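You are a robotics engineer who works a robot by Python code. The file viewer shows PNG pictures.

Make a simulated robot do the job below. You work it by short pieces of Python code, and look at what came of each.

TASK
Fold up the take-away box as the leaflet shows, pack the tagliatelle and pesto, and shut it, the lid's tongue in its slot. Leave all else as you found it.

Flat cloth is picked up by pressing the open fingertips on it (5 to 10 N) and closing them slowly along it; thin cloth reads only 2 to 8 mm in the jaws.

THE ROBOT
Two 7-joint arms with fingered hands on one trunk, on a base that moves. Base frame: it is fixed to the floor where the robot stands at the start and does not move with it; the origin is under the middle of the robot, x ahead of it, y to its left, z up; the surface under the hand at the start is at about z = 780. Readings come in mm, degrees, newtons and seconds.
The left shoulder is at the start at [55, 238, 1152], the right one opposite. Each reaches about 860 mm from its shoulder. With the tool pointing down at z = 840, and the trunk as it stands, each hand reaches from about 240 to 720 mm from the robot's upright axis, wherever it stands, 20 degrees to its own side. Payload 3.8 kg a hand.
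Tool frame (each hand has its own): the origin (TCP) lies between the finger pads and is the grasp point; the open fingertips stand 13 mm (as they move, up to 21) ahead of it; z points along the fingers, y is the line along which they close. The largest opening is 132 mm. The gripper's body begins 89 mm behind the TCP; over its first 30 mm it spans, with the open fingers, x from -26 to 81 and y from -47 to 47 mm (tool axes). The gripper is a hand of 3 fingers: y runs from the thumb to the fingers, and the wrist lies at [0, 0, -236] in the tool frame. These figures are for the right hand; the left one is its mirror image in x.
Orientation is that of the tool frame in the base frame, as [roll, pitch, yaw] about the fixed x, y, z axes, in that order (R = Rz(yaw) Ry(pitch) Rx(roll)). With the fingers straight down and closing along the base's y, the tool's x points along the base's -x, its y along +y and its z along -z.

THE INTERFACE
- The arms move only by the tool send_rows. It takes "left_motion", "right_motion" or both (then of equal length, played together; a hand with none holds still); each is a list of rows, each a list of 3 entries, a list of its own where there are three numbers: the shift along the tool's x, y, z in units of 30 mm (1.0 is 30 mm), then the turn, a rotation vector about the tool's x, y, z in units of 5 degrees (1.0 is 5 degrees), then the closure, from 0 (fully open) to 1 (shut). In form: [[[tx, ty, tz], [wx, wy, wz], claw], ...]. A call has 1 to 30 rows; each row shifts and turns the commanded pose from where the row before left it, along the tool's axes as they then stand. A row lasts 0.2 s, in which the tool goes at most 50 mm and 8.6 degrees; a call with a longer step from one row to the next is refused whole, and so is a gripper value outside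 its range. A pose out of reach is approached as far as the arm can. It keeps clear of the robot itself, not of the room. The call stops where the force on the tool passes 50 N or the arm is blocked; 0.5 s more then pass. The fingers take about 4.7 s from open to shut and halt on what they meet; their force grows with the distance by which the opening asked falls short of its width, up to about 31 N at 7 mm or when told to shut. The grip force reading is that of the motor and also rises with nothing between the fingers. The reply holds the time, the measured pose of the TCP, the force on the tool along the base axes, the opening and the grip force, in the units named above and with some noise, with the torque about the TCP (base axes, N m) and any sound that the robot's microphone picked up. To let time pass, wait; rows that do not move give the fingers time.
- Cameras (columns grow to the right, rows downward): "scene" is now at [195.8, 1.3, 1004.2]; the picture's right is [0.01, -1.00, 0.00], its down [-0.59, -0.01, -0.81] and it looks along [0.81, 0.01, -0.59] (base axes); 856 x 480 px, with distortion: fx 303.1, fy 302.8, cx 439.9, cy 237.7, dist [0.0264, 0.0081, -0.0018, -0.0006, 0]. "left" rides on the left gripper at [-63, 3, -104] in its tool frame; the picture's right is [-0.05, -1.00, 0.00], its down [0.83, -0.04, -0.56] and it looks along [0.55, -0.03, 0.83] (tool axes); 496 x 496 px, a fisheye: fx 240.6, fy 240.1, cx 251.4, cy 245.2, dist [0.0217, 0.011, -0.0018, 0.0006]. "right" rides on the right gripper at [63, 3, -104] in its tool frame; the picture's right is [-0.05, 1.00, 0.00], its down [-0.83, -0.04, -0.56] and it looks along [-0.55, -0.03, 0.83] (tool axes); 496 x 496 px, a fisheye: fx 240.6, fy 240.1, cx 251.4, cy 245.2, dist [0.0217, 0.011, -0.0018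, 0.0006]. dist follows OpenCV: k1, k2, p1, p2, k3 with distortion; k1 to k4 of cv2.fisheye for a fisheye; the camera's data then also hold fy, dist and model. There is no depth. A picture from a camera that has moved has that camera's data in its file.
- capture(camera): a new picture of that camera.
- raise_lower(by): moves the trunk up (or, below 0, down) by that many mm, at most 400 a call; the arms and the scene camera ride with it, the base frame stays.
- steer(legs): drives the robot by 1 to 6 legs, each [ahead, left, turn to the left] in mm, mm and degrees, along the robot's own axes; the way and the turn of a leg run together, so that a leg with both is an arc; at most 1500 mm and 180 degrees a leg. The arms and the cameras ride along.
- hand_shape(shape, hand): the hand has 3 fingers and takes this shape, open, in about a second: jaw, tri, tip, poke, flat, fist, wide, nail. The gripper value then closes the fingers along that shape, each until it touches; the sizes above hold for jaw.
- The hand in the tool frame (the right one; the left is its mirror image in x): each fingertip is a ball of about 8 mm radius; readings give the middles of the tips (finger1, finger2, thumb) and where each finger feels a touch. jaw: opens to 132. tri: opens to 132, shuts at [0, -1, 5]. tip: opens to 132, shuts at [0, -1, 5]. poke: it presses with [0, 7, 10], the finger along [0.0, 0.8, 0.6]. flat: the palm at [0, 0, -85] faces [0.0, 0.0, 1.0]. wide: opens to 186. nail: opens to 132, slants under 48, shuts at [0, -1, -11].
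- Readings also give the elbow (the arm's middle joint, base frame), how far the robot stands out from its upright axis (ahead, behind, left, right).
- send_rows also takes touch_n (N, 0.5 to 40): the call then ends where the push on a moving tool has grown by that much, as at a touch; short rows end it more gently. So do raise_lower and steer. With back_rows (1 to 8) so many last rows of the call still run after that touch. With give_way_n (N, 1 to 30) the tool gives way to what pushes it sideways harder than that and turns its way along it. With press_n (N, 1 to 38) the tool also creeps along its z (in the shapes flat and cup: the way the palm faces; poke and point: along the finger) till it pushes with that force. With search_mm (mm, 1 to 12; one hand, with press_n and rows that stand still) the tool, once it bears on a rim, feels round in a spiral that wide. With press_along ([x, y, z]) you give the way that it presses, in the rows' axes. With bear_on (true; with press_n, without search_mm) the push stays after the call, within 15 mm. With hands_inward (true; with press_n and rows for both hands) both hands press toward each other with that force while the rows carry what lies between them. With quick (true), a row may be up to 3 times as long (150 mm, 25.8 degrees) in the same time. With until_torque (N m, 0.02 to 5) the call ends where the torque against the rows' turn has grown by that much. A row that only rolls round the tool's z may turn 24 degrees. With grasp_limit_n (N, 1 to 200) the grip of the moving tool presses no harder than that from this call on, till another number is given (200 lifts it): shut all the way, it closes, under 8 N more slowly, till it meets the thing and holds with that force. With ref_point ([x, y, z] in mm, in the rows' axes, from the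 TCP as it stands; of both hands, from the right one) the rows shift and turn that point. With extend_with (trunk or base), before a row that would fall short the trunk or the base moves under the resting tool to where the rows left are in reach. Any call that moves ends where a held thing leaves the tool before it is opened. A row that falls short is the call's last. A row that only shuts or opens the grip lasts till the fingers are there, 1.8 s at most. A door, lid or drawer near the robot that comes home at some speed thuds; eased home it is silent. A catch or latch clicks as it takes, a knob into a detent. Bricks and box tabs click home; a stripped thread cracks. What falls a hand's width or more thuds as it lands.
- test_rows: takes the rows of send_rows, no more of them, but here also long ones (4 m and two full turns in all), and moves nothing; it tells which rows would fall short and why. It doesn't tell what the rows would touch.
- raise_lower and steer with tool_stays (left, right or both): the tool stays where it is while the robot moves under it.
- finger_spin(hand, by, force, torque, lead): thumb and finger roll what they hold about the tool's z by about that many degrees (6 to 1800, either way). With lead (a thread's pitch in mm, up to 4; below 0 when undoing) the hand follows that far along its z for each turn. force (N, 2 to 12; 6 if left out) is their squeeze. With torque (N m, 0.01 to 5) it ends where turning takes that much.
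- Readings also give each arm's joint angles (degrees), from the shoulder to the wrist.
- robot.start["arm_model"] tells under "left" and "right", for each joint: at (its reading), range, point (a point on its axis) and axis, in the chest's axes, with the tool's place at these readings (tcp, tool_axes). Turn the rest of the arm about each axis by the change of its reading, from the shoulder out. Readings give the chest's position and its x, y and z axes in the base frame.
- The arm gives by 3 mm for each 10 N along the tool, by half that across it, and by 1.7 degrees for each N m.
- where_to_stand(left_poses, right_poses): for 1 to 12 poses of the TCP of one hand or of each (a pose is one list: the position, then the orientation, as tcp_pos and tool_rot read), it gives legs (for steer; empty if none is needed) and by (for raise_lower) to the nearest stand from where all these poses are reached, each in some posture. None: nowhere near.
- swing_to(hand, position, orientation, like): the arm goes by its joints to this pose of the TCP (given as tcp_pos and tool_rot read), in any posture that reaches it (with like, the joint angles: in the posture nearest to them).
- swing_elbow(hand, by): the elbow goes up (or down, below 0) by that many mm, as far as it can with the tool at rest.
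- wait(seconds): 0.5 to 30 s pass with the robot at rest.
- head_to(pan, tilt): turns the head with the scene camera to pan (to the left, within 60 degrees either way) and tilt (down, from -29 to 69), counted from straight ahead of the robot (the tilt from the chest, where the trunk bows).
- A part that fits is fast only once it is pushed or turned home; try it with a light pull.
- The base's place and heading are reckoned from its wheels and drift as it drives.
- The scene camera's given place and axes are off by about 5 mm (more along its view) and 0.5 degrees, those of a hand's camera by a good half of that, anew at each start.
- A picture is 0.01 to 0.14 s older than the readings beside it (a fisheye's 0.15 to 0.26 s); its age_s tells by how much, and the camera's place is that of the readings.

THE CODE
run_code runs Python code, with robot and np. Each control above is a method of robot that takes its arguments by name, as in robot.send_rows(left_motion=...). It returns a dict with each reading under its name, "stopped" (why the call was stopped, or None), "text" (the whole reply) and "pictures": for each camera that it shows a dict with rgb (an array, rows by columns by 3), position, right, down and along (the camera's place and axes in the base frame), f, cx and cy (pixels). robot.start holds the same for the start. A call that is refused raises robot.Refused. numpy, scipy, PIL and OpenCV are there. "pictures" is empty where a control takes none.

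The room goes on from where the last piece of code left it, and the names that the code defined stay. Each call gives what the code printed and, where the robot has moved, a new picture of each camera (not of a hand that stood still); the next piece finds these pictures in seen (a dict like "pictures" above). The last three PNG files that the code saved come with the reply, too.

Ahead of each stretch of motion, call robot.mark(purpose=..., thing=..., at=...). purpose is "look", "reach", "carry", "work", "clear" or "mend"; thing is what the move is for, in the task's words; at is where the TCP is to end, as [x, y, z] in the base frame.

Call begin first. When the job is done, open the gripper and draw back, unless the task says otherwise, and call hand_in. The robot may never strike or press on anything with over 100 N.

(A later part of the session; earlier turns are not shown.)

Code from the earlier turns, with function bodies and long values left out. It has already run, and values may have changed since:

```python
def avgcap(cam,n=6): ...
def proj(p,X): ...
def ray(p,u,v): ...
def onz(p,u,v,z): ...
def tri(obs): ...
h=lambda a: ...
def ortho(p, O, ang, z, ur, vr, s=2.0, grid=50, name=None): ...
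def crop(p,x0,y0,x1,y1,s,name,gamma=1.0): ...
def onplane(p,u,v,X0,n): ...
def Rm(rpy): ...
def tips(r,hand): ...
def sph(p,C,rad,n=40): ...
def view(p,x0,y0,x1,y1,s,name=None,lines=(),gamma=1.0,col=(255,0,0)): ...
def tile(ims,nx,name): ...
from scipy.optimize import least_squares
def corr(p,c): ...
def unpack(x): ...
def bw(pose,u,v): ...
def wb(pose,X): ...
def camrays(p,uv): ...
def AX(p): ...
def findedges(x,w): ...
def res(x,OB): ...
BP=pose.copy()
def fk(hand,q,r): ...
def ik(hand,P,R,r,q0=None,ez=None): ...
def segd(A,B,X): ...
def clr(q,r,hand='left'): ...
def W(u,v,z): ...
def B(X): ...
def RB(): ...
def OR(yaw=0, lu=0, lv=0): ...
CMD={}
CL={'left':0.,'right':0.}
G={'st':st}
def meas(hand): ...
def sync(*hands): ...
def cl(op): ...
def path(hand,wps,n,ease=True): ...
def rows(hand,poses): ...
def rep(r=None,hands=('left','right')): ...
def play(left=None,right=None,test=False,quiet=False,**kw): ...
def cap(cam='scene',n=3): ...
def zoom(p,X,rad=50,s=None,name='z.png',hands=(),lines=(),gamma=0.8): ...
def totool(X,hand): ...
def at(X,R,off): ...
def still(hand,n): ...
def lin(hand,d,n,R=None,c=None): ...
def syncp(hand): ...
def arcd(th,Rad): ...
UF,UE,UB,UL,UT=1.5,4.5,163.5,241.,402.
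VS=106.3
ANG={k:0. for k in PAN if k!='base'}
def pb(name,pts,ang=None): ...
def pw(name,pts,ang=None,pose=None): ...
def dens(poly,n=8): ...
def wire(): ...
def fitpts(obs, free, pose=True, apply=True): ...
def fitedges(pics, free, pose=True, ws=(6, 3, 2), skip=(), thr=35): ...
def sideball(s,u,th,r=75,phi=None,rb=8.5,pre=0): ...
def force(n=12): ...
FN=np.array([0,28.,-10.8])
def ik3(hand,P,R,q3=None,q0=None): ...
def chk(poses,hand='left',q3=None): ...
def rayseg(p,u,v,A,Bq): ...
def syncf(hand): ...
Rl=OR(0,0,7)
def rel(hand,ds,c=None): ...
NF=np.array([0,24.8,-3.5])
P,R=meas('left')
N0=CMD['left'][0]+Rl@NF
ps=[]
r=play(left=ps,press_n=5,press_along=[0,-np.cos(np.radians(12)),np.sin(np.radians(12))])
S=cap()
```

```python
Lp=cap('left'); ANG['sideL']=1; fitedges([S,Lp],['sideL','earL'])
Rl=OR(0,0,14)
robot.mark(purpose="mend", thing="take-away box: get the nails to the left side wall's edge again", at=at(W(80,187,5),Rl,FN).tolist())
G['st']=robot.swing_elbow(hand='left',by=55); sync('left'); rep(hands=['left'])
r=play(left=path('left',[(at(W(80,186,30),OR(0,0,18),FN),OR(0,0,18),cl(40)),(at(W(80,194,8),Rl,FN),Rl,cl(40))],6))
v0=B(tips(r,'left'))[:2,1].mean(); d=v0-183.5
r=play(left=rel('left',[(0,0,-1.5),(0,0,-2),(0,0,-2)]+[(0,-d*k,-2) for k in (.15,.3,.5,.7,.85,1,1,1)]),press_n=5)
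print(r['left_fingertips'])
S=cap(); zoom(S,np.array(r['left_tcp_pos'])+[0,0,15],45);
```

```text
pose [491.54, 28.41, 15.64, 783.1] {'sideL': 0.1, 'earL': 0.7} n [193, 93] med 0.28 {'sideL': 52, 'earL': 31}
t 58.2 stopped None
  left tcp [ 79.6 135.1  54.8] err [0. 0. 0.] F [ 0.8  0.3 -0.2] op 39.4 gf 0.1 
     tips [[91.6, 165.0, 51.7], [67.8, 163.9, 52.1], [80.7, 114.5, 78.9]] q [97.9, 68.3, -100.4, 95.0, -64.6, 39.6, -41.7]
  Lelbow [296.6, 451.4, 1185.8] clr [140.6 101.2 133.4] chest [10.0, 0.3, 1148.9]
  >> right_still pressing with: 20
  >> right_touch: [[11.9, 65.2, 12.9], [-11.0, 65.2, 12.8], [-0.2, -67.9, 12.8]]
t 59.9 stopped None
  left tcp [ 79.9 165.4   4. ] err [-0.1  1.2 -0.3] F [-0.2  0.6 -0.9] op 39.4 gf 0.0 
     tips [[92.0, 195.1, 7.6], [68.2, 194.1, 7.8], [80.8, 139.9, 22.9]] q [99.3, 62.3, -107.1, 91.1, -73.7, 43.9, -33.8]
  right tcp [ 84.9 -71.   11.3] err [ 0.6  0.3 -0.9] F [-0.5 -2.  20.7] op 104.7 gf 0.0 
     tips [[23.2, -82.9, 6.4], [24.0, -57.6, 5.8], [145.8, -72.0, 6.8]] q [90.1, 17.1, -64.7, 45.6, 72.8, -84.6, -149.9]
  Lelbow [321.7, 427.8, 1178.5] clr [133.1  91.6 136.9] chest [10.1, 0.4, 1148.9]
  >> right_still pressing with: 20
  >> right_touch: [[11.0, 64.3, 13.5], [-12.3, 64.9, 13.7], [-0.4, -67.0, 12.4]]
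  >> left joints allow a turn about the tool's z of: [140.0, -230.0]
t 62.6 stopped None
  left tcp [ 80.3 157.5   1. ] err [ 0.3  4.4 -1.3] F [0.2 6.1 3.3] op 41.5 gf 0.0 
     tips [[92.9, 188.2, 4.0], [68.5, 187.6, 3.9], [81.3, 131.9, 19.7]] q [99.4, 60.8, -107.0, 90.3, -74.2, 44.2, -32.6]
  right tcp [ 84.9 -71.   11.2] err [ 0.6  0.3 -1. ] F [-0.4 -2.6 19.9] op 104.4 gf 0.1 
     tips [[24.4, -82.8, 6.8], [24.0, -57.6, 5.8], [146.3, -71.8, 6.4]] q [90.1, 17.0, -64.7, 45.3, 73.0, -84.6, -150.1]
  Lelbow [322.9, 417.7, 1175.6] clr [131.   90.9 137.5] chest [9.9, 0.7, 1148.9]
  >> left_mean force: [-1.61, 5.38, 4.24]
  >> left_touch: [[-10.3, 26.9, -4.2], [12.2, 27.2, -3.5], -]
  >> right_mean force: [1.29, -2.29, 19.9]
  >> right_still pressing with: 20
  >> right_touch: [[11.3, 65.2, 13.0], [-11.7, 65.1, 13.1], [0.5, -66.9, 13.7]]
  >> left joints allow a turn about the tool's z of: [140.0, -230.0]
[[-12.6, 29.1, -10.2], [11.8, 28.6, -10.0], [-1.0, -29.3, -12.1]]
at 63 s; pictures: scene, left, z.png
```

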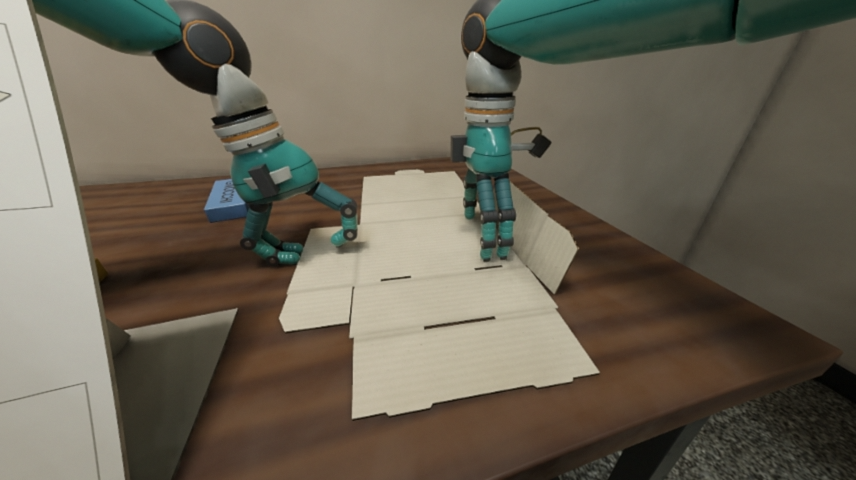

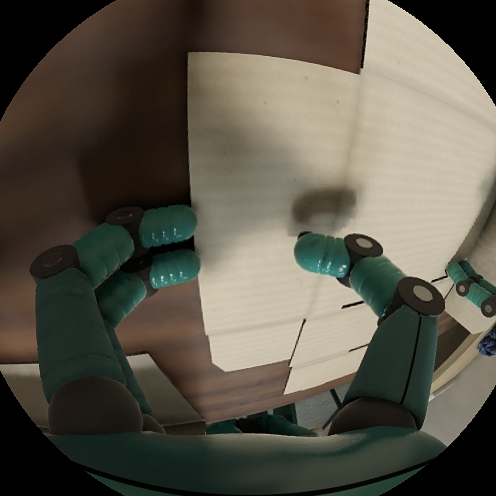

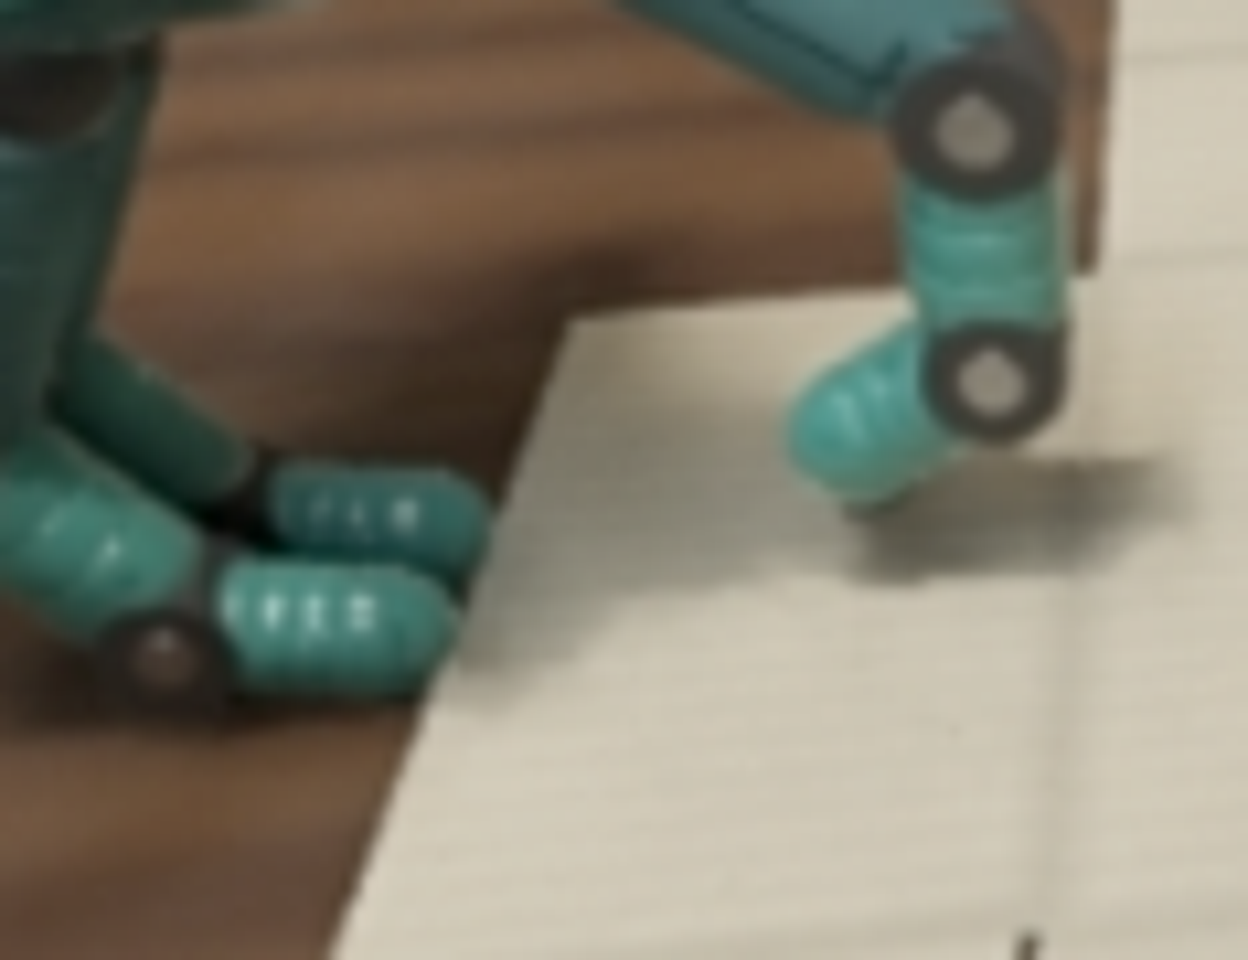

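```python
r=play(left=rel('left',[(0,-1,0),(0,-2,0),(0,-3,0),(0,-3,0),(0,-3,0),(0,-3,0)]),press_n=6)
print(r['left_fingertips'])
Lp=cap('left'); crop(Lp,110,180,260,310,9,'a.png',0.6);
```

```text
t 64.3 stopped None
  left tcp [ 80.2 157.5   0.6] err [ 0.2  7.4 -1.7] F [ 0.6 11.   1.9] op 41.4 gf 0.1 
     tips [[92.5, 187.4, 4.3], [68.2, 187.7, 4.2], [81.2, 131.8, 19.2]] q [99.5, 60.6, -107.0, 90.2, -74.3, 44.4, -32.3]
  right tcp [ 84.8 -71.1  11.4] err [ 0.6  0.2 -0.8] F [ 0.5 -3.5 19.2] op 105.1 gf 0.1 
     tips [[23.0, -82.9, 7.0], [24.0, -57.7, 6.0], [145.2, -71.6, 6.9]] q [90.1, 17.1, -64.7, 45.4, 72.9, -84.6, -150.1]
  Lelbow [323.9, 418.6, 1176.8] clr [131.6  92.1 138.3] chest [10.7, 1.0, 1149.5]
  >> left_mean force: [-2.24, 10.49, 3.52]
  >> left_touch: [[-11.4, 25.5, -2.8], [11.7, 25.9, -2.7], -]
  >> right_mean force: [1.37, -3.56, 19.56]
  >> right_still pressing with: 20
  >> right_touch: [[10.9, 65.2, 13.4], [-11.6, 65.0, 13.1], [-0.9, -67.1, 13.9]]
  >> left joints allow a turn about the tool's z of: [140.0, -230.0]
[[-12.3, 28.2, -10.6], [12.0, 28.5, -10.5], [-1.0, -29.3, -12.1]]
at 64 s; pictures: scene, a.png
```

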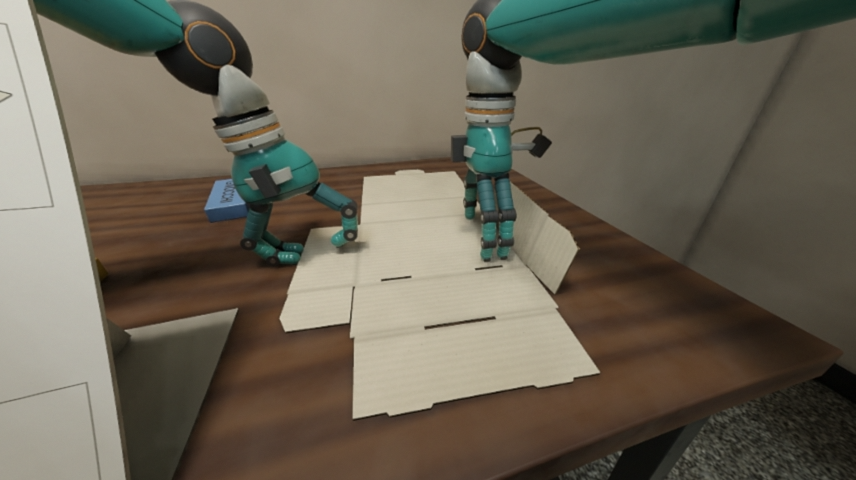

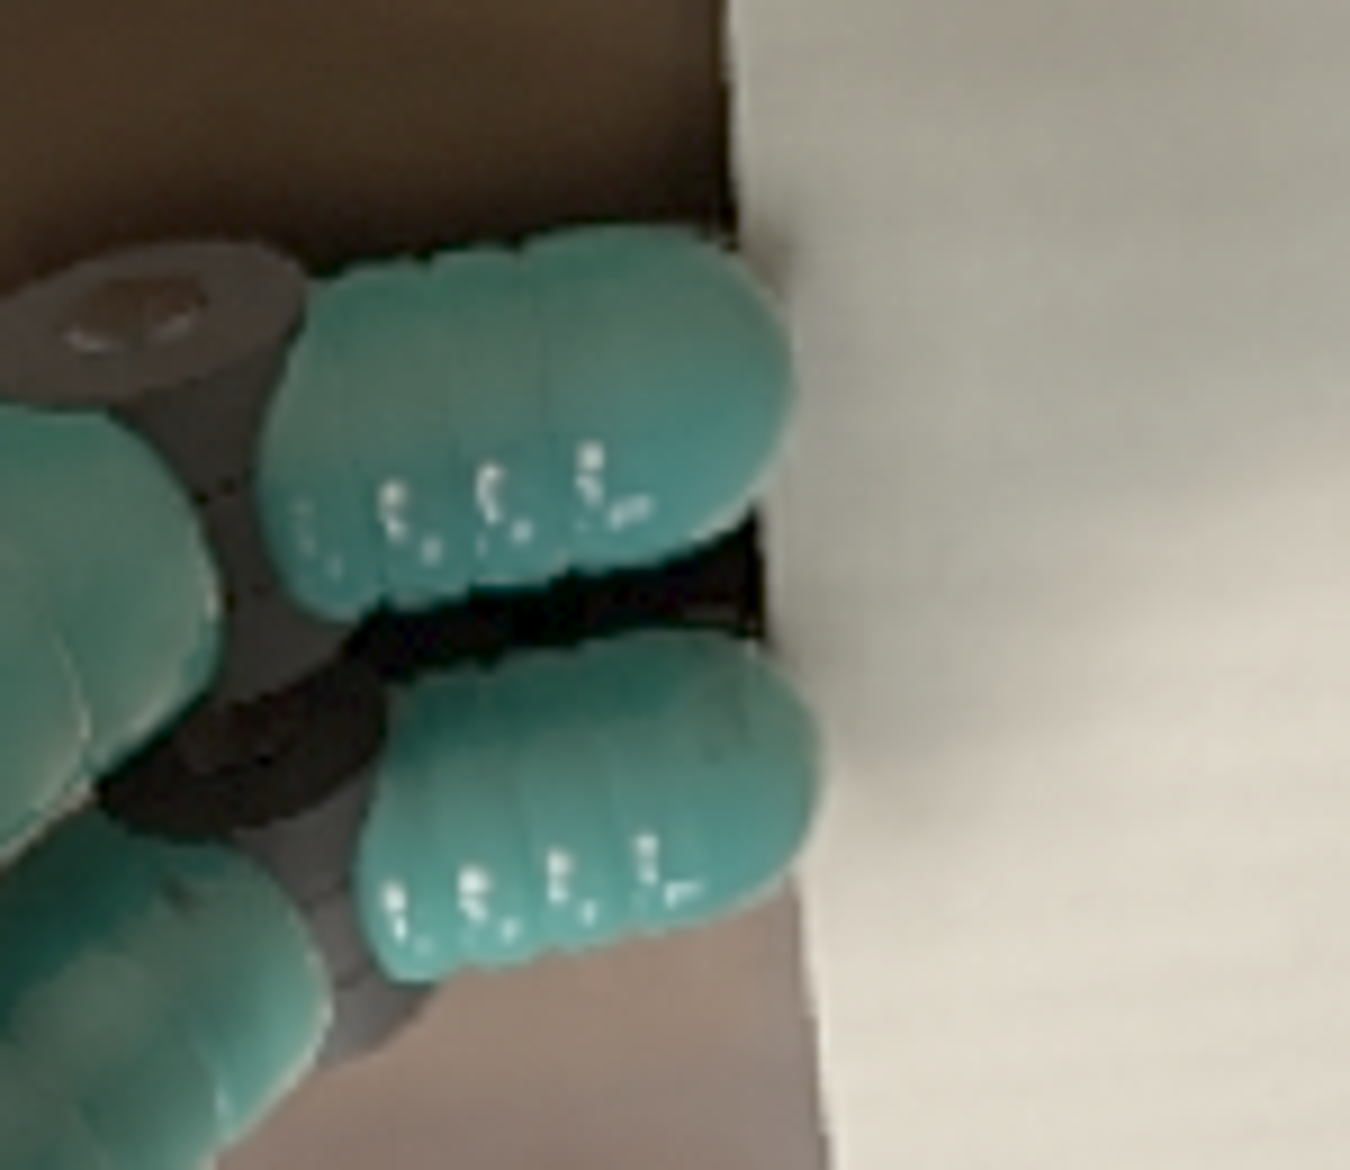

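```python
N0=CMD['left'][0]+Rl@NF
robot.mark(purpose="work", thing="take-away box: fold the left side wall up", at=W(70,25,48).tolist())
def lp(t):
    Rt=OR(0,0,14+0.4*max(t-8,0)); tr=np.radians(t)
    return (at(N0+RB()@[0,-69*(1-np.cos(tr)),69*np.sin(tr)],Rt,NF),Rt,cl(40))
r=play(left=[lp(t) for t in (2,5,9,13,16)])
if 'left_touch' in r:
    r=play(left=[lp(t) for t in (20,26,32,37,40)])
print(r['left_fingertips'])
S=cap(); zoom(S,np.array(r['left_tcp_pos'])+[0,0,-10],60);
Lp=cap('left'); crop(Lp,110,180,260,310,7,'a.png',0.6);
```

```text
t 65.8 stopped None
  left tcp [ 80.4 154.8  19.5] err [ 0.4  7.1 -3.2] F [-0.9 12.3 -0.3] op 40.7 gf 0.0 
     tips [[92.6, 184.8, 21.6], [68.3, 185.0, 21.5], [81.5, 130.1, 39.4]] q [99.5, 63.4, -104.8, 92.0, -72.4, 44.3, -34.3]
  right tcp [ 85.2 -71.3  12.7] err [ 0.9 -0.1  0.5] F [-0.7 -4.9 21. ] op 104.4 gf 0.0 
     tips [[23.4, -83.1, 8.1], [24.4, -57.9, 7.1], [145.6, -71.8, 8.4]] q [90.0, 17.2, -64.8, 45.7, 72.8, -84.5, -149.9]
  Lelbow [317.8, 428.2, 1182.0] clr [137.   97.6 135.9] chest [10.8, 1.0, 1149.5]
  >> left_touch: [[-11.0, 24.7, -1.6], [12.8, 24.8, -2.1], -]
  >> right_still pressing with: 20
  >> right_touch: [[11.0, 65.5, 13.5], [-12.5, 64.6, 13.5], [-0.6, -66.9, 13.4]]
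  >> left joints allow a turn about the tool's z of: [140.0, -240.0]
t 67.3 stopped None
  left tcp [ 81.2 141.8  54.1] err [1.2 6.7 2. ] F [ 0.2 12.8  7.7] op 36.7 gf 0.1 
     tips [[93.3, 169.5, 54.2], [69.8, 169.8, 53.8], [82.0, 120.8, 77.8]] q [96.7, 68.5, -98.8, 94.7, -66.1, 41.2, -41.5]
  right tcp [ 85.1 -71.8  12.9] err [ 0.8 -0.5  0.7] F [ 0.5 -5.5 20.1] op 105.1 gf 0.0 
     tips [[24.7, -83.4, 8.7], [25.3, -58.8, 8.1], [147.7, -72.8, 8.9]] q [90.1, 17.0, -64.7, 45.1, 72.9, -84.6, -150.2]
  Lelbow [296.8, 454.0, 1183.2] clr [137.8 101.1 135.6] chest [10.3, 0.9, 1149.6]
  >> left_touch: [[-10.9, 19.9, -5.2], [12.2, 19.5, -5.2], -]
  >> right_still pressing with: 20
  >> right_touch: [[11.3, 65.2, 14.4], [-12.6, 65.4, 14.6], [-1.5, -68.3, 12.4]]
  >> left joints allow a turn about the tool's z of: [130.0, -260.0]
[[-12.0, 24.9, -12.2], [11.5, 25.2, -12.0], [-1.0, -29.3, -12.1]]
at 67 s; pictures: scene, left, z.png, a.png
```

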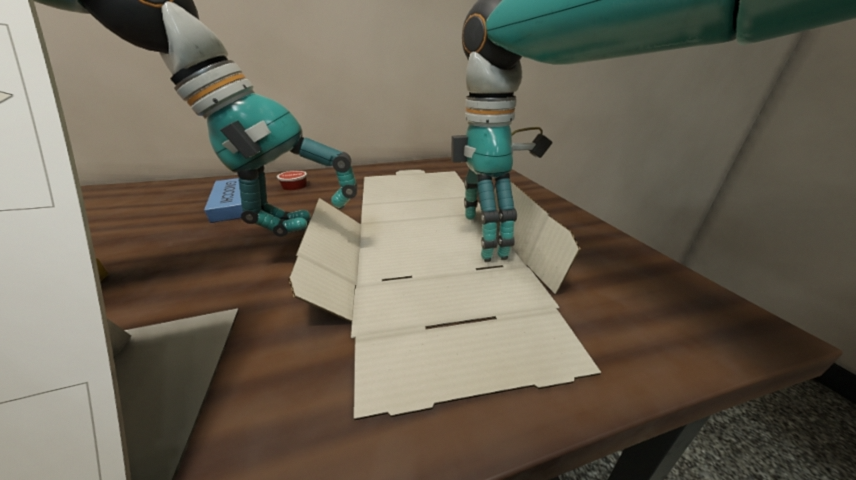

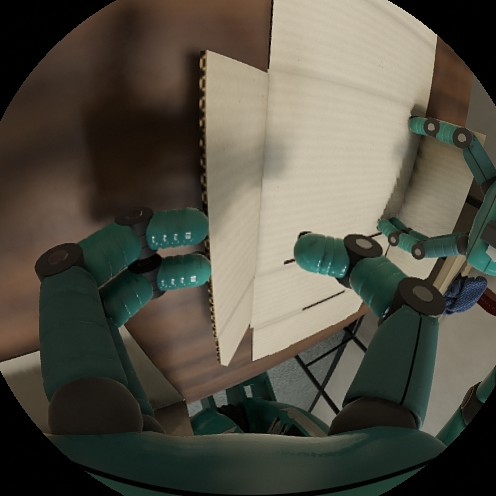

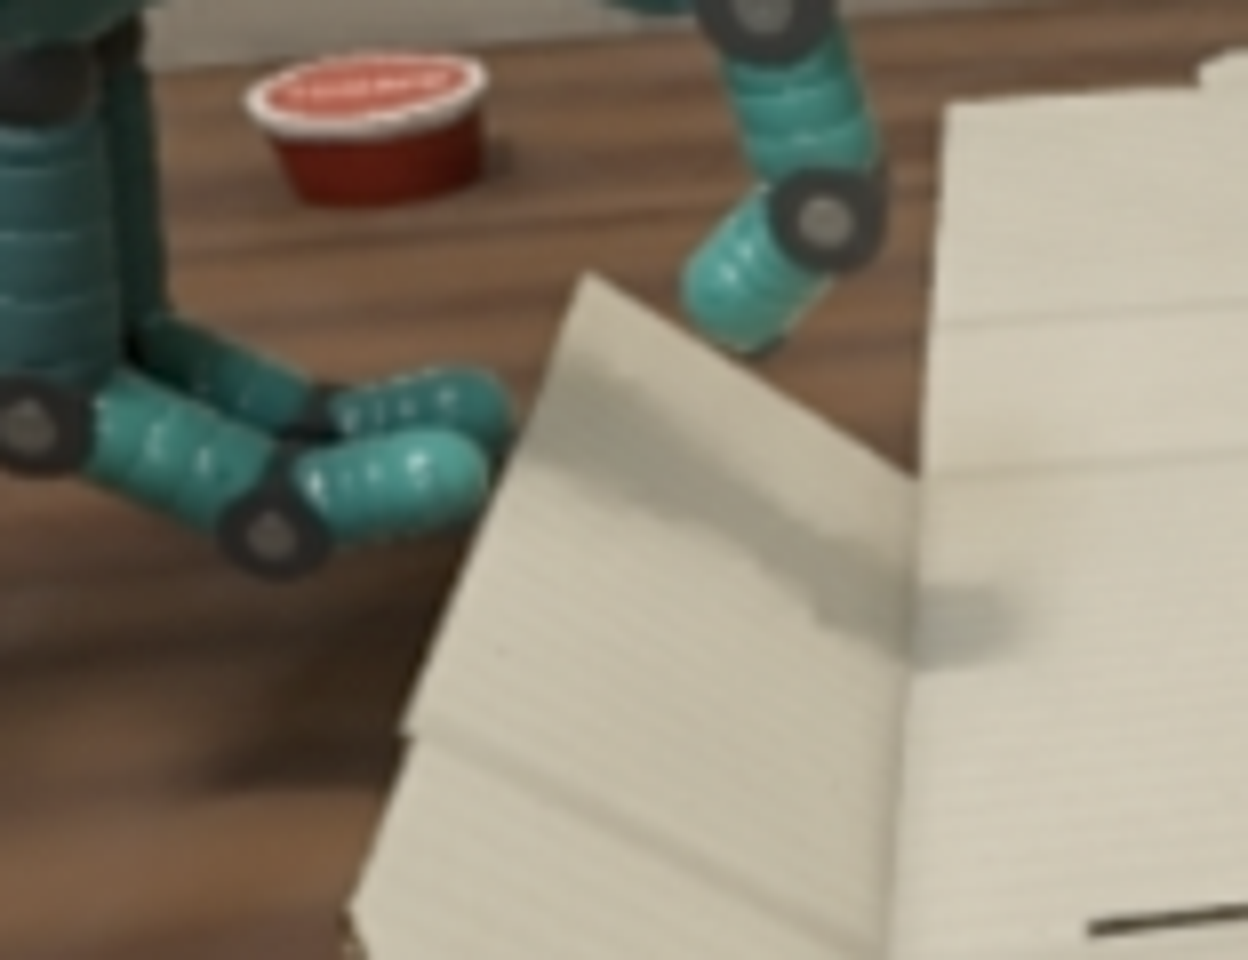

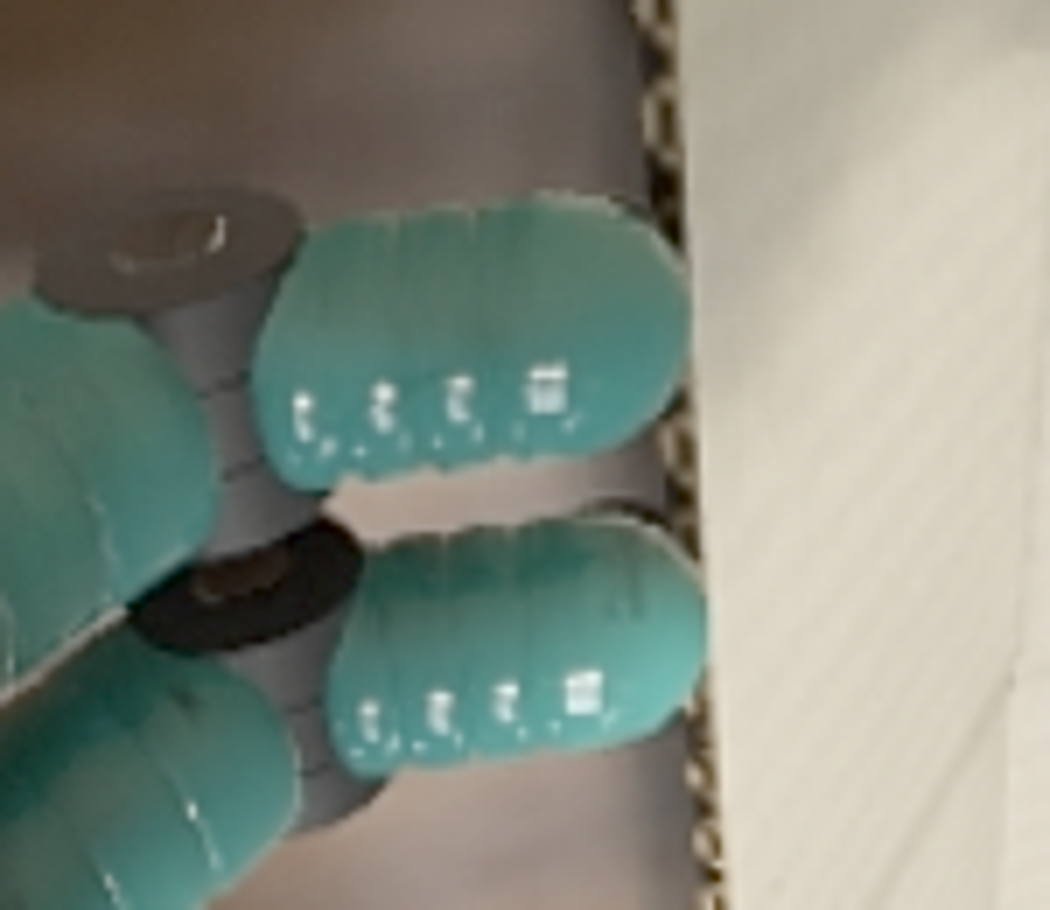

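```python
ANG['sideL']=43; fitedges([S,Lp],['sideL','earL'])
CMD['left']=(CMD['left'][0]+RB()@[0,-1.3,-2.8],CMD['left'][1])
print('cmd ball',B(CMD['left'][0]+CMD['left'][1]@FN),B(sideball(1,80,43,75,-27,9,5)))
F60=np.array([0,37.4,-3.0])
ps=[]
for t,rr,ph,pr,tl,u,k in [(50,75,-27,5,27,80,0),(59,75,-27,4,27,80,0),(69,75,-27,3,27,80,0),(79,75,-24,2.5,27,80,0),(88,75,-15,3,26,80,0),(96,68,None,0,24,78,0),(103,64,None,0,21,72,.3),(110,62,None,0,18,64,.6),(117,62,None,0,16,56,1),(122,62,None,0,15,51,1),(125,62,None,0,15,50,1)]:
    Rt=OR(0,0,tl); ps.append((at(sideball(1,u,t,rr,ph,9,pr),Rt,FN*(1-k)+F60*k),Rt,cl(40 if t<96 else 60)))
r=play(left=ps); print(r['left_fingertips'])
S=cap(); Lp=cap('left'); ANG['sideL']=125; fitedges([S,Lp],['sideL','earL'],skip=('sideL','earL'))
tile([view(S,280,150,480,340,5,None,wire()),view(Lp,0,0,496,496,2,None,wire())],2,'a.png')
```

```text
pose [491.83, 27.3, 15.6, 783.1] {'sideL': 44.6, 'earL': -0.3} n [199, 109] med 0.28 {'sideL': 47, 'earL': 29}
cmd ball [ 79.9 164.9  46.3] [ 80.  165.5  50.3]
t 70.0 stopped None
  left tcp [50.3 43.9 61.3] err [0.3 2.7 0.1] F [-0.6  2.9 -0.7] op 60.0 gf 0.2 
     tips [[63.2, 81.3, 56.0], [38.0, 81.3, 54.2], [50.1, 7.6, 75.1]] q [108.8, 50.2, -105.5, 91.7, -73.9, 47.6, -17.9]
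  right tcp [ 85.3 -70.4  12.8] err [ 0.9 -0.4  0.6] F [-0.4 -3.3 18.2] op 104.8 gf 0.1 
     tips [[24.2, -82.6, 8.7], [25.2, -58.6, 7.7], [145.7, -70.7, 8.1]] q [89.9, 16.9, -64.8, 45.1, 72.8, -84.5, -150.2]
  Lelbow [352.9, 357.1, 1207.7] clr [159.9 106.7 158.5] chest [10.1, 0.3, 1150.1]
  >> left_touch: [[-10.9, 35.5, 5.3], [12.0, 35.2, 4.3], -]
  >> right_still pressing with: 20
  >> right_touch: [[10.7, 64.3, 13.5], [-12.5, 64.7, 13.0], [-1.5, -66.8, 12.7]]
  >> left joints allow a turn about the tool's z of: [150.0, -230.0]
[[-12.8, 37.6, -4.4], [12.4, 38.0, -2.6], [0.2, -38.6, -4.1]]
pose [491.67, 27.42, 15.57, 783.1] {'sideL': 125.0, 'earL': -0.3} n [153, 66] med 0.24 {'sideL': 0, 'earL': 0}
at 70 s; pictures: scene, left, a.png
```

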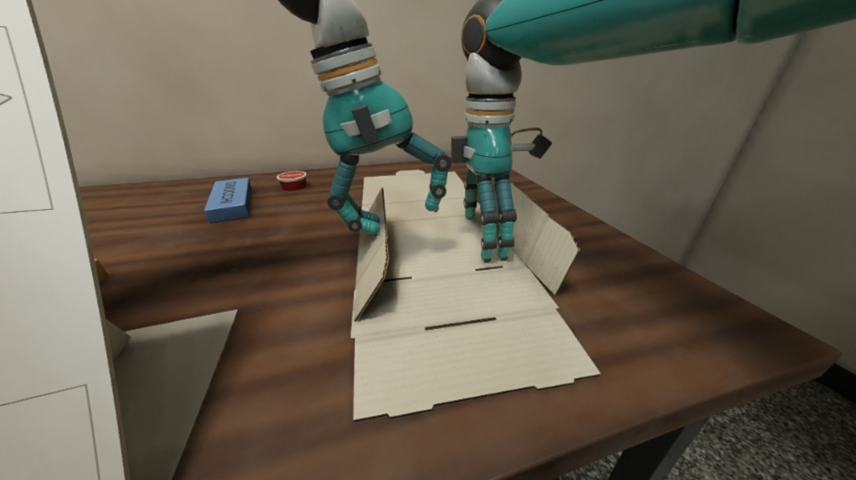

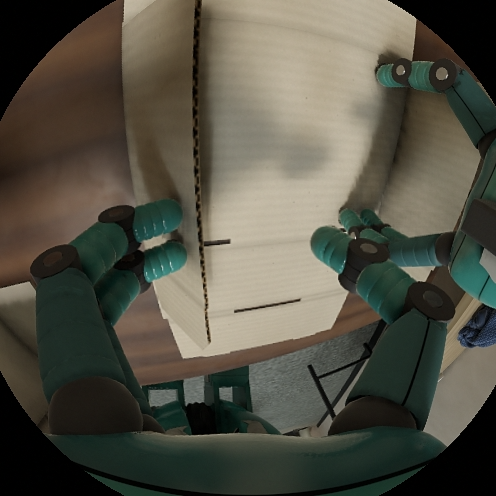

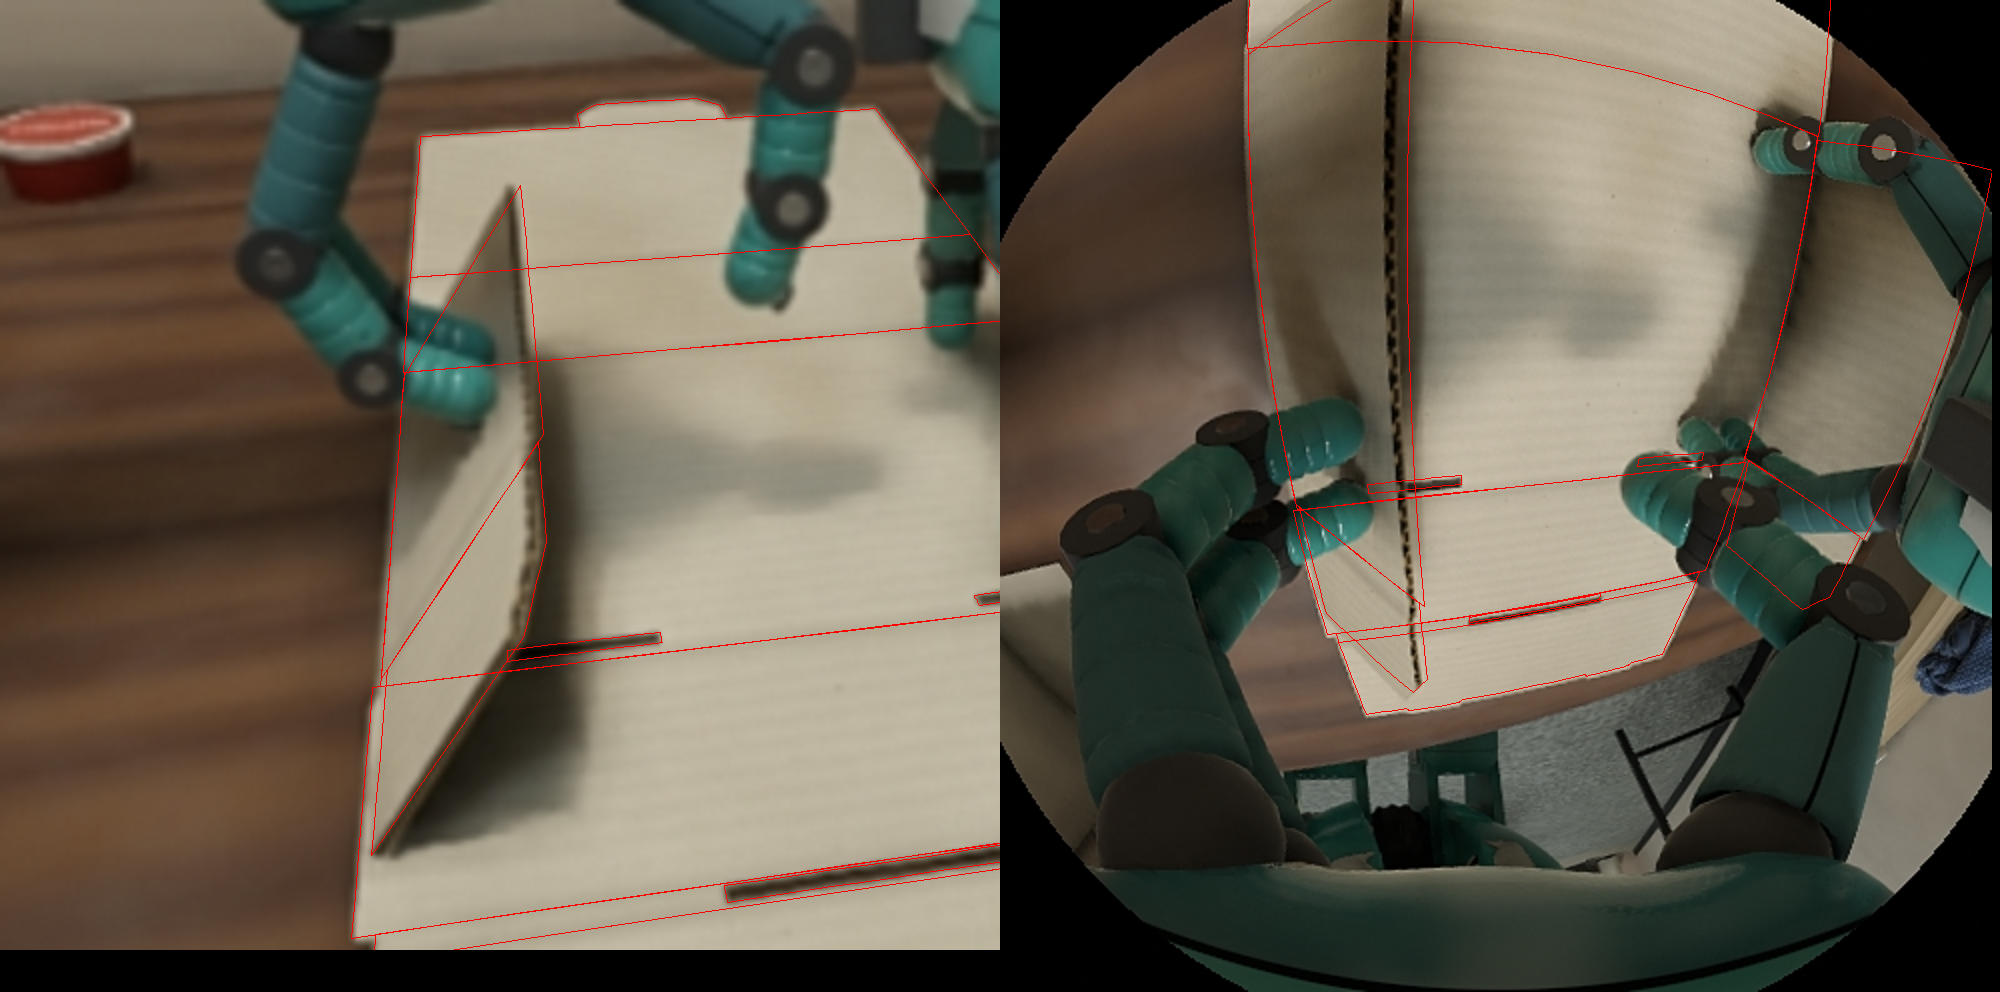

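```python
Rt=OR(0,0,15)
r=play(left=[(at(sideball(1,50,t,62,None,9),Rt,F60),Rt,cl(60)) for t in (130,134,138,141,144,147)],touch_n=3.5)
Sa=cap(); ANG['sideL']=144; i1=view(Sa,280,150,480,340,5,None,wire())
if r['stopped']: syncf('left')
r=play(left=[(at(sideball(1,50,t,62,None,9),Rt,F60),Rt,cl(60)) for t in (140,126,108,91,78,72)])
S=cap(); Lp=cap('left'); ANG['sideL']=80; fitedges([S,Lp],['sideL','earL','sideR','earR'])
tile([i1,view(S,280,150,480,340,5,None,wire())],2,'a.png')
```

```text
t 71.8 stopped stopped in row 6 (left hand): the force on the tool changed by as much as was asked; the commanded pose now lies on the row's line, as far along as the tool got
  left tcp [50.1 31.2 56.1] err [0.1 8.9 9.5] F [0.2 2.7 3.2] op 59.7 gf 0.1 
     tips [[62.3, 68.7, 49.7], [38.0, 68.7, 49.9], [49.8, -5.2, 69.8]] q [108.5, 47.5, -105.4, 89.7, -74.3, 47.5, -16.9]
  right tcp [ 85.1 -70.6  12.8] err [ 0.6 -0.4  0.6] F [ 1.7 -2.9 19.5] op 104.7 gf 0.1 
     tips [[24.5, -82.7, 8.3], [25.6, -58.6, 8.4], [147.0, -71.0, 7.9]] q [89.9, 16.8, -64.8, 44.8, 72.9, -84.6, -150.4]
  Lelbow [359.1, 340.9, 1204.5] clr [155.3 105.1 168.2] chest [10.0, 0.2, 1150.0]
  >> left_touch: [[-10.9, 37.2, 6.0], [13.4, 35.8, 5.8], -]
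  >> right_still pressing with: 20
  >> right_touch: [[11.2, 65.4, 14.3], [-12.4, 64.6, 12.9], [-1.3, -68.2, 12.0]]
  >> left joints allow a turn about the tool's z of: [150.0, -230.0]
  >> stopped in row 6 (left hand): the force on the tool changed by as much as was asked; the commanded pose now lies on the row's line, as far along as the tool got
t 73.5 stopped None
  left tcp [49.4 96.7 59.9] err [-0.6 -0.5 -1.6] F [ 0.4  0.5 -0.8] op 60.1 gf 0.0 
     tips [[61.5, 133.9, 52.9], [37.3, 134.2, 53.5], [49.1, 60.4, 73.8]] q [107.3, 58.7, -106.0, 97.8, -75.8, 46.8, -20.5]
  right tcp [ 85.4 -70.6  12.8] err [ 0.9 -0.5  0.6] F [ 0.8 -1.7 20.5] op 104.8 gf 0.0 
     tips [[25.2, -83.1, 7.1], [25.9, -58.7, 8.2], [147.3, -71.1, 8.1]] q [89.9, 16.9, -64.7, 45.1, 72.9, -84.5, -150.2]
  Lelbow [332.2, 399.3, 1211.3] clr [163.3  98.6 123. ] chest [10.2, 0.1, 1150.1]
  >> right_still pressing with: 20
  >> right_touch: [[10.2, 65.3, 13.1], [-11.9, 65.0, 12.9], [-0.1, -68.0, 12.8]]
  >> left joints allow a turn about the tool's z of: [150.0, -220.0]
pose [491.74, 27.4, 15.58, 783.1] {'sideL': 73.8, 'earL': -0.6, 'sideR': 78.4, 'earR': -8.6} n [177, 85] med 0.27 {'sideL': 22, 'earL': 26, 'sideR': 15, 'earR': 23}
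at 73 s; pictures: scene, left, a.png
```

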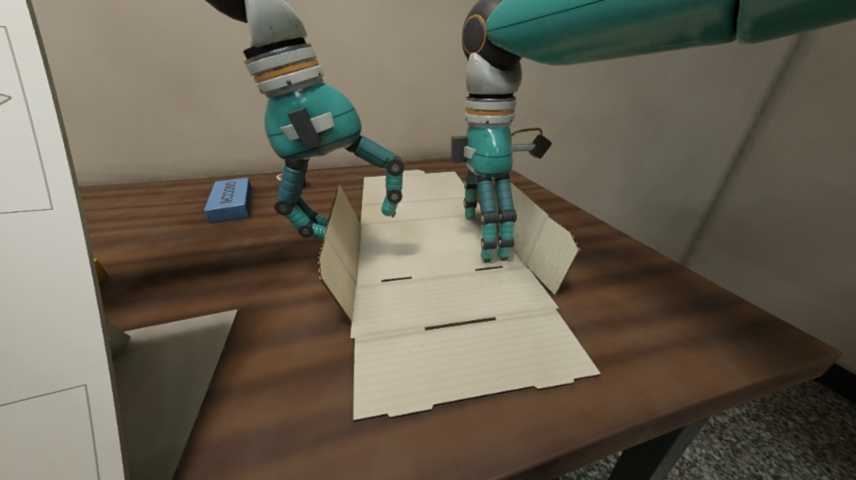

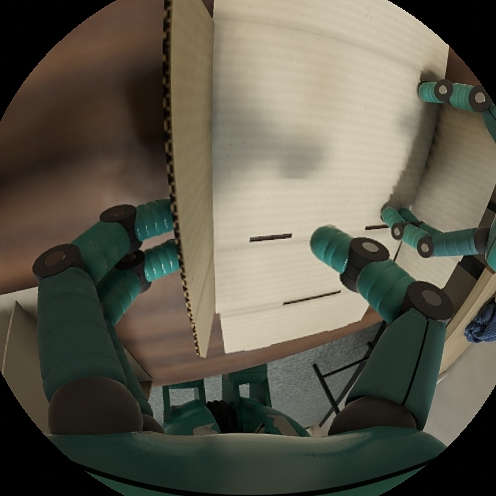

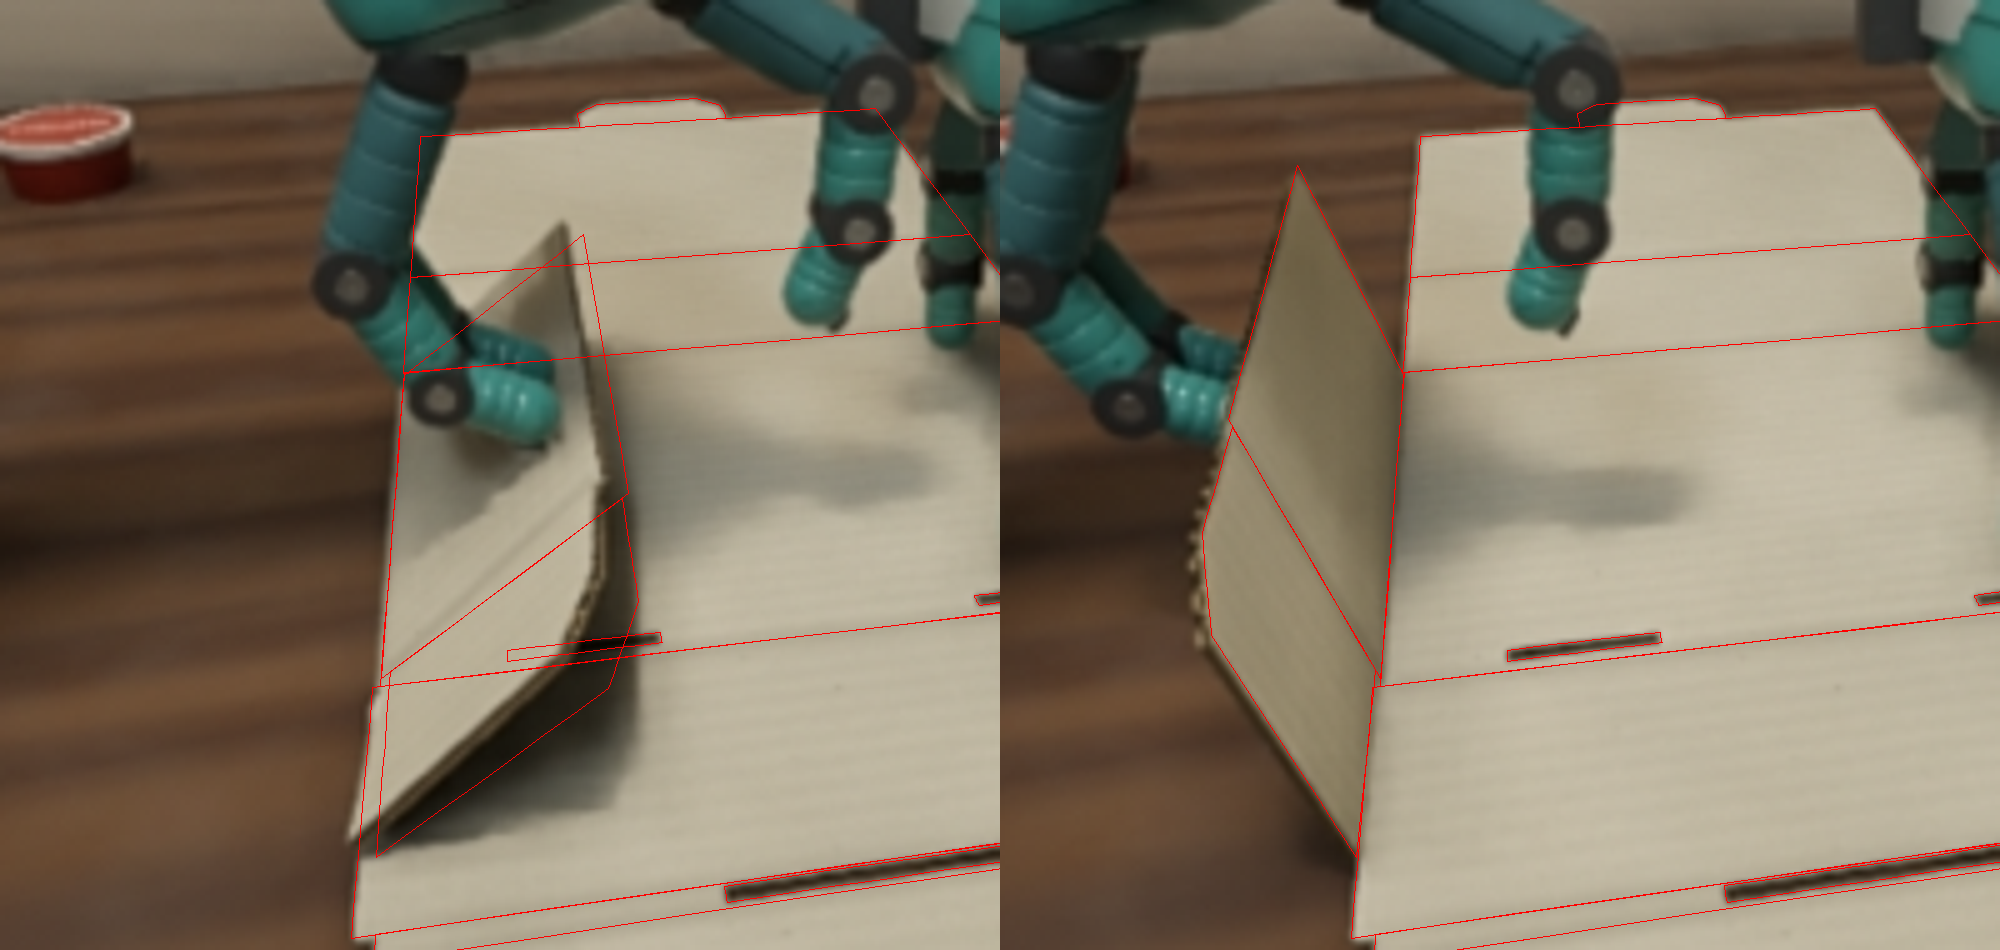

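```python
def nailtips(op):
    th=np.array([0,-np.interp(op,[0,40,48,60,100,132],[9.5,29.6,33.5,38.8,57.4,74.3]),np.interp(op,[0,48,60,74,132],[-11.8,-11.8,-4.5,4.5,4.5])])
    f=np.array([0,np.interp(op,[0,40,60,100,132],[8,28,37.5,56.4,74]),np.interp(op,[0,48,60,74,132],[-10.8,-10.8,-3.2,5,5])])
    return th,f
def earpose(s,al,wall=85,rho=44,hh=46,uB=34,gapA=10.5,gapB=9.5,dz=0):
    # s=+1: left hand, thumb on the ear; s=-1: right hand, fingers on the ear
    n='L' if s>0 else 'R'; a=dict(ANG); a['side'+n]=wall; a['ear'+n]=al
    E0=pw('ear'+n,(UE,s*(VS+hh)),a)[0]; Ed=pw('ear'+n,(UE-1,s*(VS+hh)),a)[0]-E0; En=pw('ear'+n,(UE,s*(VS+hh),-1),a)[0]-E0
    W0=pw('side'+n,(uB,s*(VS+hh)),a)[0]; Wn=pw('side'+n,(uB,s*(VS+hh),-1),a)[0]-W0
    def f(x):
        R=OR(x[2]); th,fg=nailtips(x[3]); P=np.r_[x[:2],BP[3]+hh+dz+(th[2]+fg[2])/2]
        T=(P+R@th)[None]; F=np.array([P+R@(fg+[k,0,0]) for k in (12,-12)])
        A,Bq=(T,F) if s>0 else (F,T)
        i=np.argmin((A-E0)@En)
        return [((A-E0)@En).min()-gapA,(A[i]-E0)@Ed-rho if s>0 else ((A-E0)@Ed).mean()-rho,((Bq-W0)@Wn).min()-gapB,B(Bq)[:,0].mean()-uB],P,R
    x0=np.r_[W(10,s*100,0)[:2],-s*np.interp(al,[0,160],[95,0]),55]
    so=least_squares(lambda x:f(x)[0],x0); _,P,R=f(so.x)
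    return (P,R,cl(so.x[3])),so.x[2],so.x[3]
for al in (-12,0,20,45,70,90,110,130,145,158):
    p,yw,op=earpose(1,al); print(al,B(p[0]),round(yw,1),round(op,1))
p0,yw,op=earpose(1,-12,wall=72); print(B(p0[0]),yw,op)
chk([p0]+[earpose(1,al)[0] for al in (45,90,158)])
```

```text
-12 [ -0.4 130.9  38.1] -88.4 53.5
0 [ -2.1 126.4  40.8] -81.7 57.8
20 [ -2.6 118.4  43.8] -70.8 62.7
45 [  0.5 108.6  45. ] -57.5 64.7
70 [  7.2 100.8  43.2] -44.3 61.7
90 [14.4 96.9 39.4] -33.6 55.6
110 [22.2 95.6 34.7] -22.4 46.6
130 [29.5 96.6 34.7] -10.1 35.4
145 [34.3 99.  34.7] 0.7 26.0
158 [ 37.5 103.8  34.7] 11.0 21.2
[ -0.4 142.5  38.1] -89.02337461435845 53.526156610976
[ -0.4 142.5  38.1] [ 106.5   57.6 -106.   106.8  -87.6   59.5  -94.4] 0.0 [ 333.8  394.2 1207.4] [158.7  65.9  95.2]
[  0.5 108.6  45. ] [ 108.7   52.3 -106.   103.1  -84.8   60.   -61.8] 0.0 [ 347.6  365.8 1211.1] [161.7  83.  125.1]
[14.4 96.9 39.4] [ 108.2   49.6 -106.    98.2  -83.2   59.9  -40.4] 0.0 [ 353.8  353.1 1205.3] [156.5  87.8 141.9]
[ 37.5 103.8  34.7] [ 107.1   49.6 -106.    93.5  -81.6   60.    -1. ] 0.0 [ 354.1  354.4 1199.4] [151.4  91.  148.8]
at 73 s; pictures: none, as the robot has not moved
```

```python
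import inspect
LEAN={'lu':6.}
def earpose(s,al,wall=85,rho=44,hh=46,uB=34,gapA=10.5,gapB=9.5,dz=0):
    n='L' if s>0 else 'R'; a=dict(ANG); a['side'+n]=wall; a['ear'+n]=al
    E0=pw('ear'+n,(UE,s*(VS+hh)),a)[0]; Ed=pw('ear'+n,(UE-1,s*(VS+hh)),a)[0]-E0; En=pw('ear'+n,(UE,s*(VS+hh),-1),a)[0]-E0
    W0=pw('side'+n,(uB,s*(VS+hh)),a)[0]; Wn=pw('side'+n,(uB,s*(VS+hh),-1),a)[0]-W0
    def f(x):
        R=OR(x[2],LEAN['lu']); th,fg=nailtips(x[3]); P=np.r_[x[:2],BP[3]+hh+dz+(th[2]+fg[2])/2]
        T=(P+R@th)[None]; F=np.array([P+R@(fg+[k,0,0]) for k in (12,-12)])
        A,Bq=(T,F) if s>0 else (F,T)
        i=np.argmin((A-E0)@En)
        return [((A-E0)@En).min()-gapA,(A[i]-E0)@Ed-rho if s>0 else ((A-E0)@Ed).mean()-rho,((Bq-W0)@Wn).min()-gapB,B(Bq)[:,0].mean()-uB],P,R
    x0=np.r_[W(10,s*100,0)[:2],-s*np.interp(al,[0,160],[95,0]),55]
    so=least_squares(lambda x:f(x)[0],x0); _,P,R=f(so.x)
    return (P,R,cl(so.x[3])),so.x[2],so.x[3]
p0,yw,op=earpose(1,-10,wall=72)
p0=(p0[0],p0[1],cl(60))
robot.mark(purpose="reach", thing="take-away box: left ear", at=p0[0].tolist())
ps=path('left',[(W(44,106,82),OR(-12,2,11),cl(60)),(W(16,134,86),OR(-62,5,2),cl(60)),(W(2,148,74),OR(-86,6,0),cl(60)),p0],16)
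r=play(left=ps)
```

```text
t 77.2 stopped None
  left tcp [ -1.4 141.   38. ] err [ 0.1 -0.7 -0.9] F [0.2 0.1 0. ] op 60.1 gf 0.0 
     tips [[36.9, 128.9, 37.1], [36.6, 153.2, 37.5], [-39.4, 141.2, 46.1]] q [103.2, 56.9, -102.0, 101.2, -80.3, 63.2, -103.4]
  right tcp [ 85.4 -70.5  12.6] err [ 0.9 -0.4  0.4] F [ 0.7 -3.  19.9] op 103.9 gf 0.1 
     tips [[25.2, -82.9, 6.8], [24.3, -58.8, 8.2], [147.2, -70.9, 8.0]] q [89.7, 16.8, -64.8, 44.9, 72.9, -84.3, -150.3]
  Lelbow [335.9, 397.0, 1193.8] clr [147.8  77.  110.6] chest [10.9, 0.2, 1152.0]
  >> left_touch: [[-20.5, 58.8, -40.1], -, -]
  >> right_still pressing with: 20
  >> right_touch: [[11.0, 64.6, 13.3], [-12.5, 65.1, 13.0], [-1.3, -67.3, 12.9]]
  >> left joints allow a turn about the tool's z of: [70.0, -290.0]
at 77 s; pictures: scene, left
```

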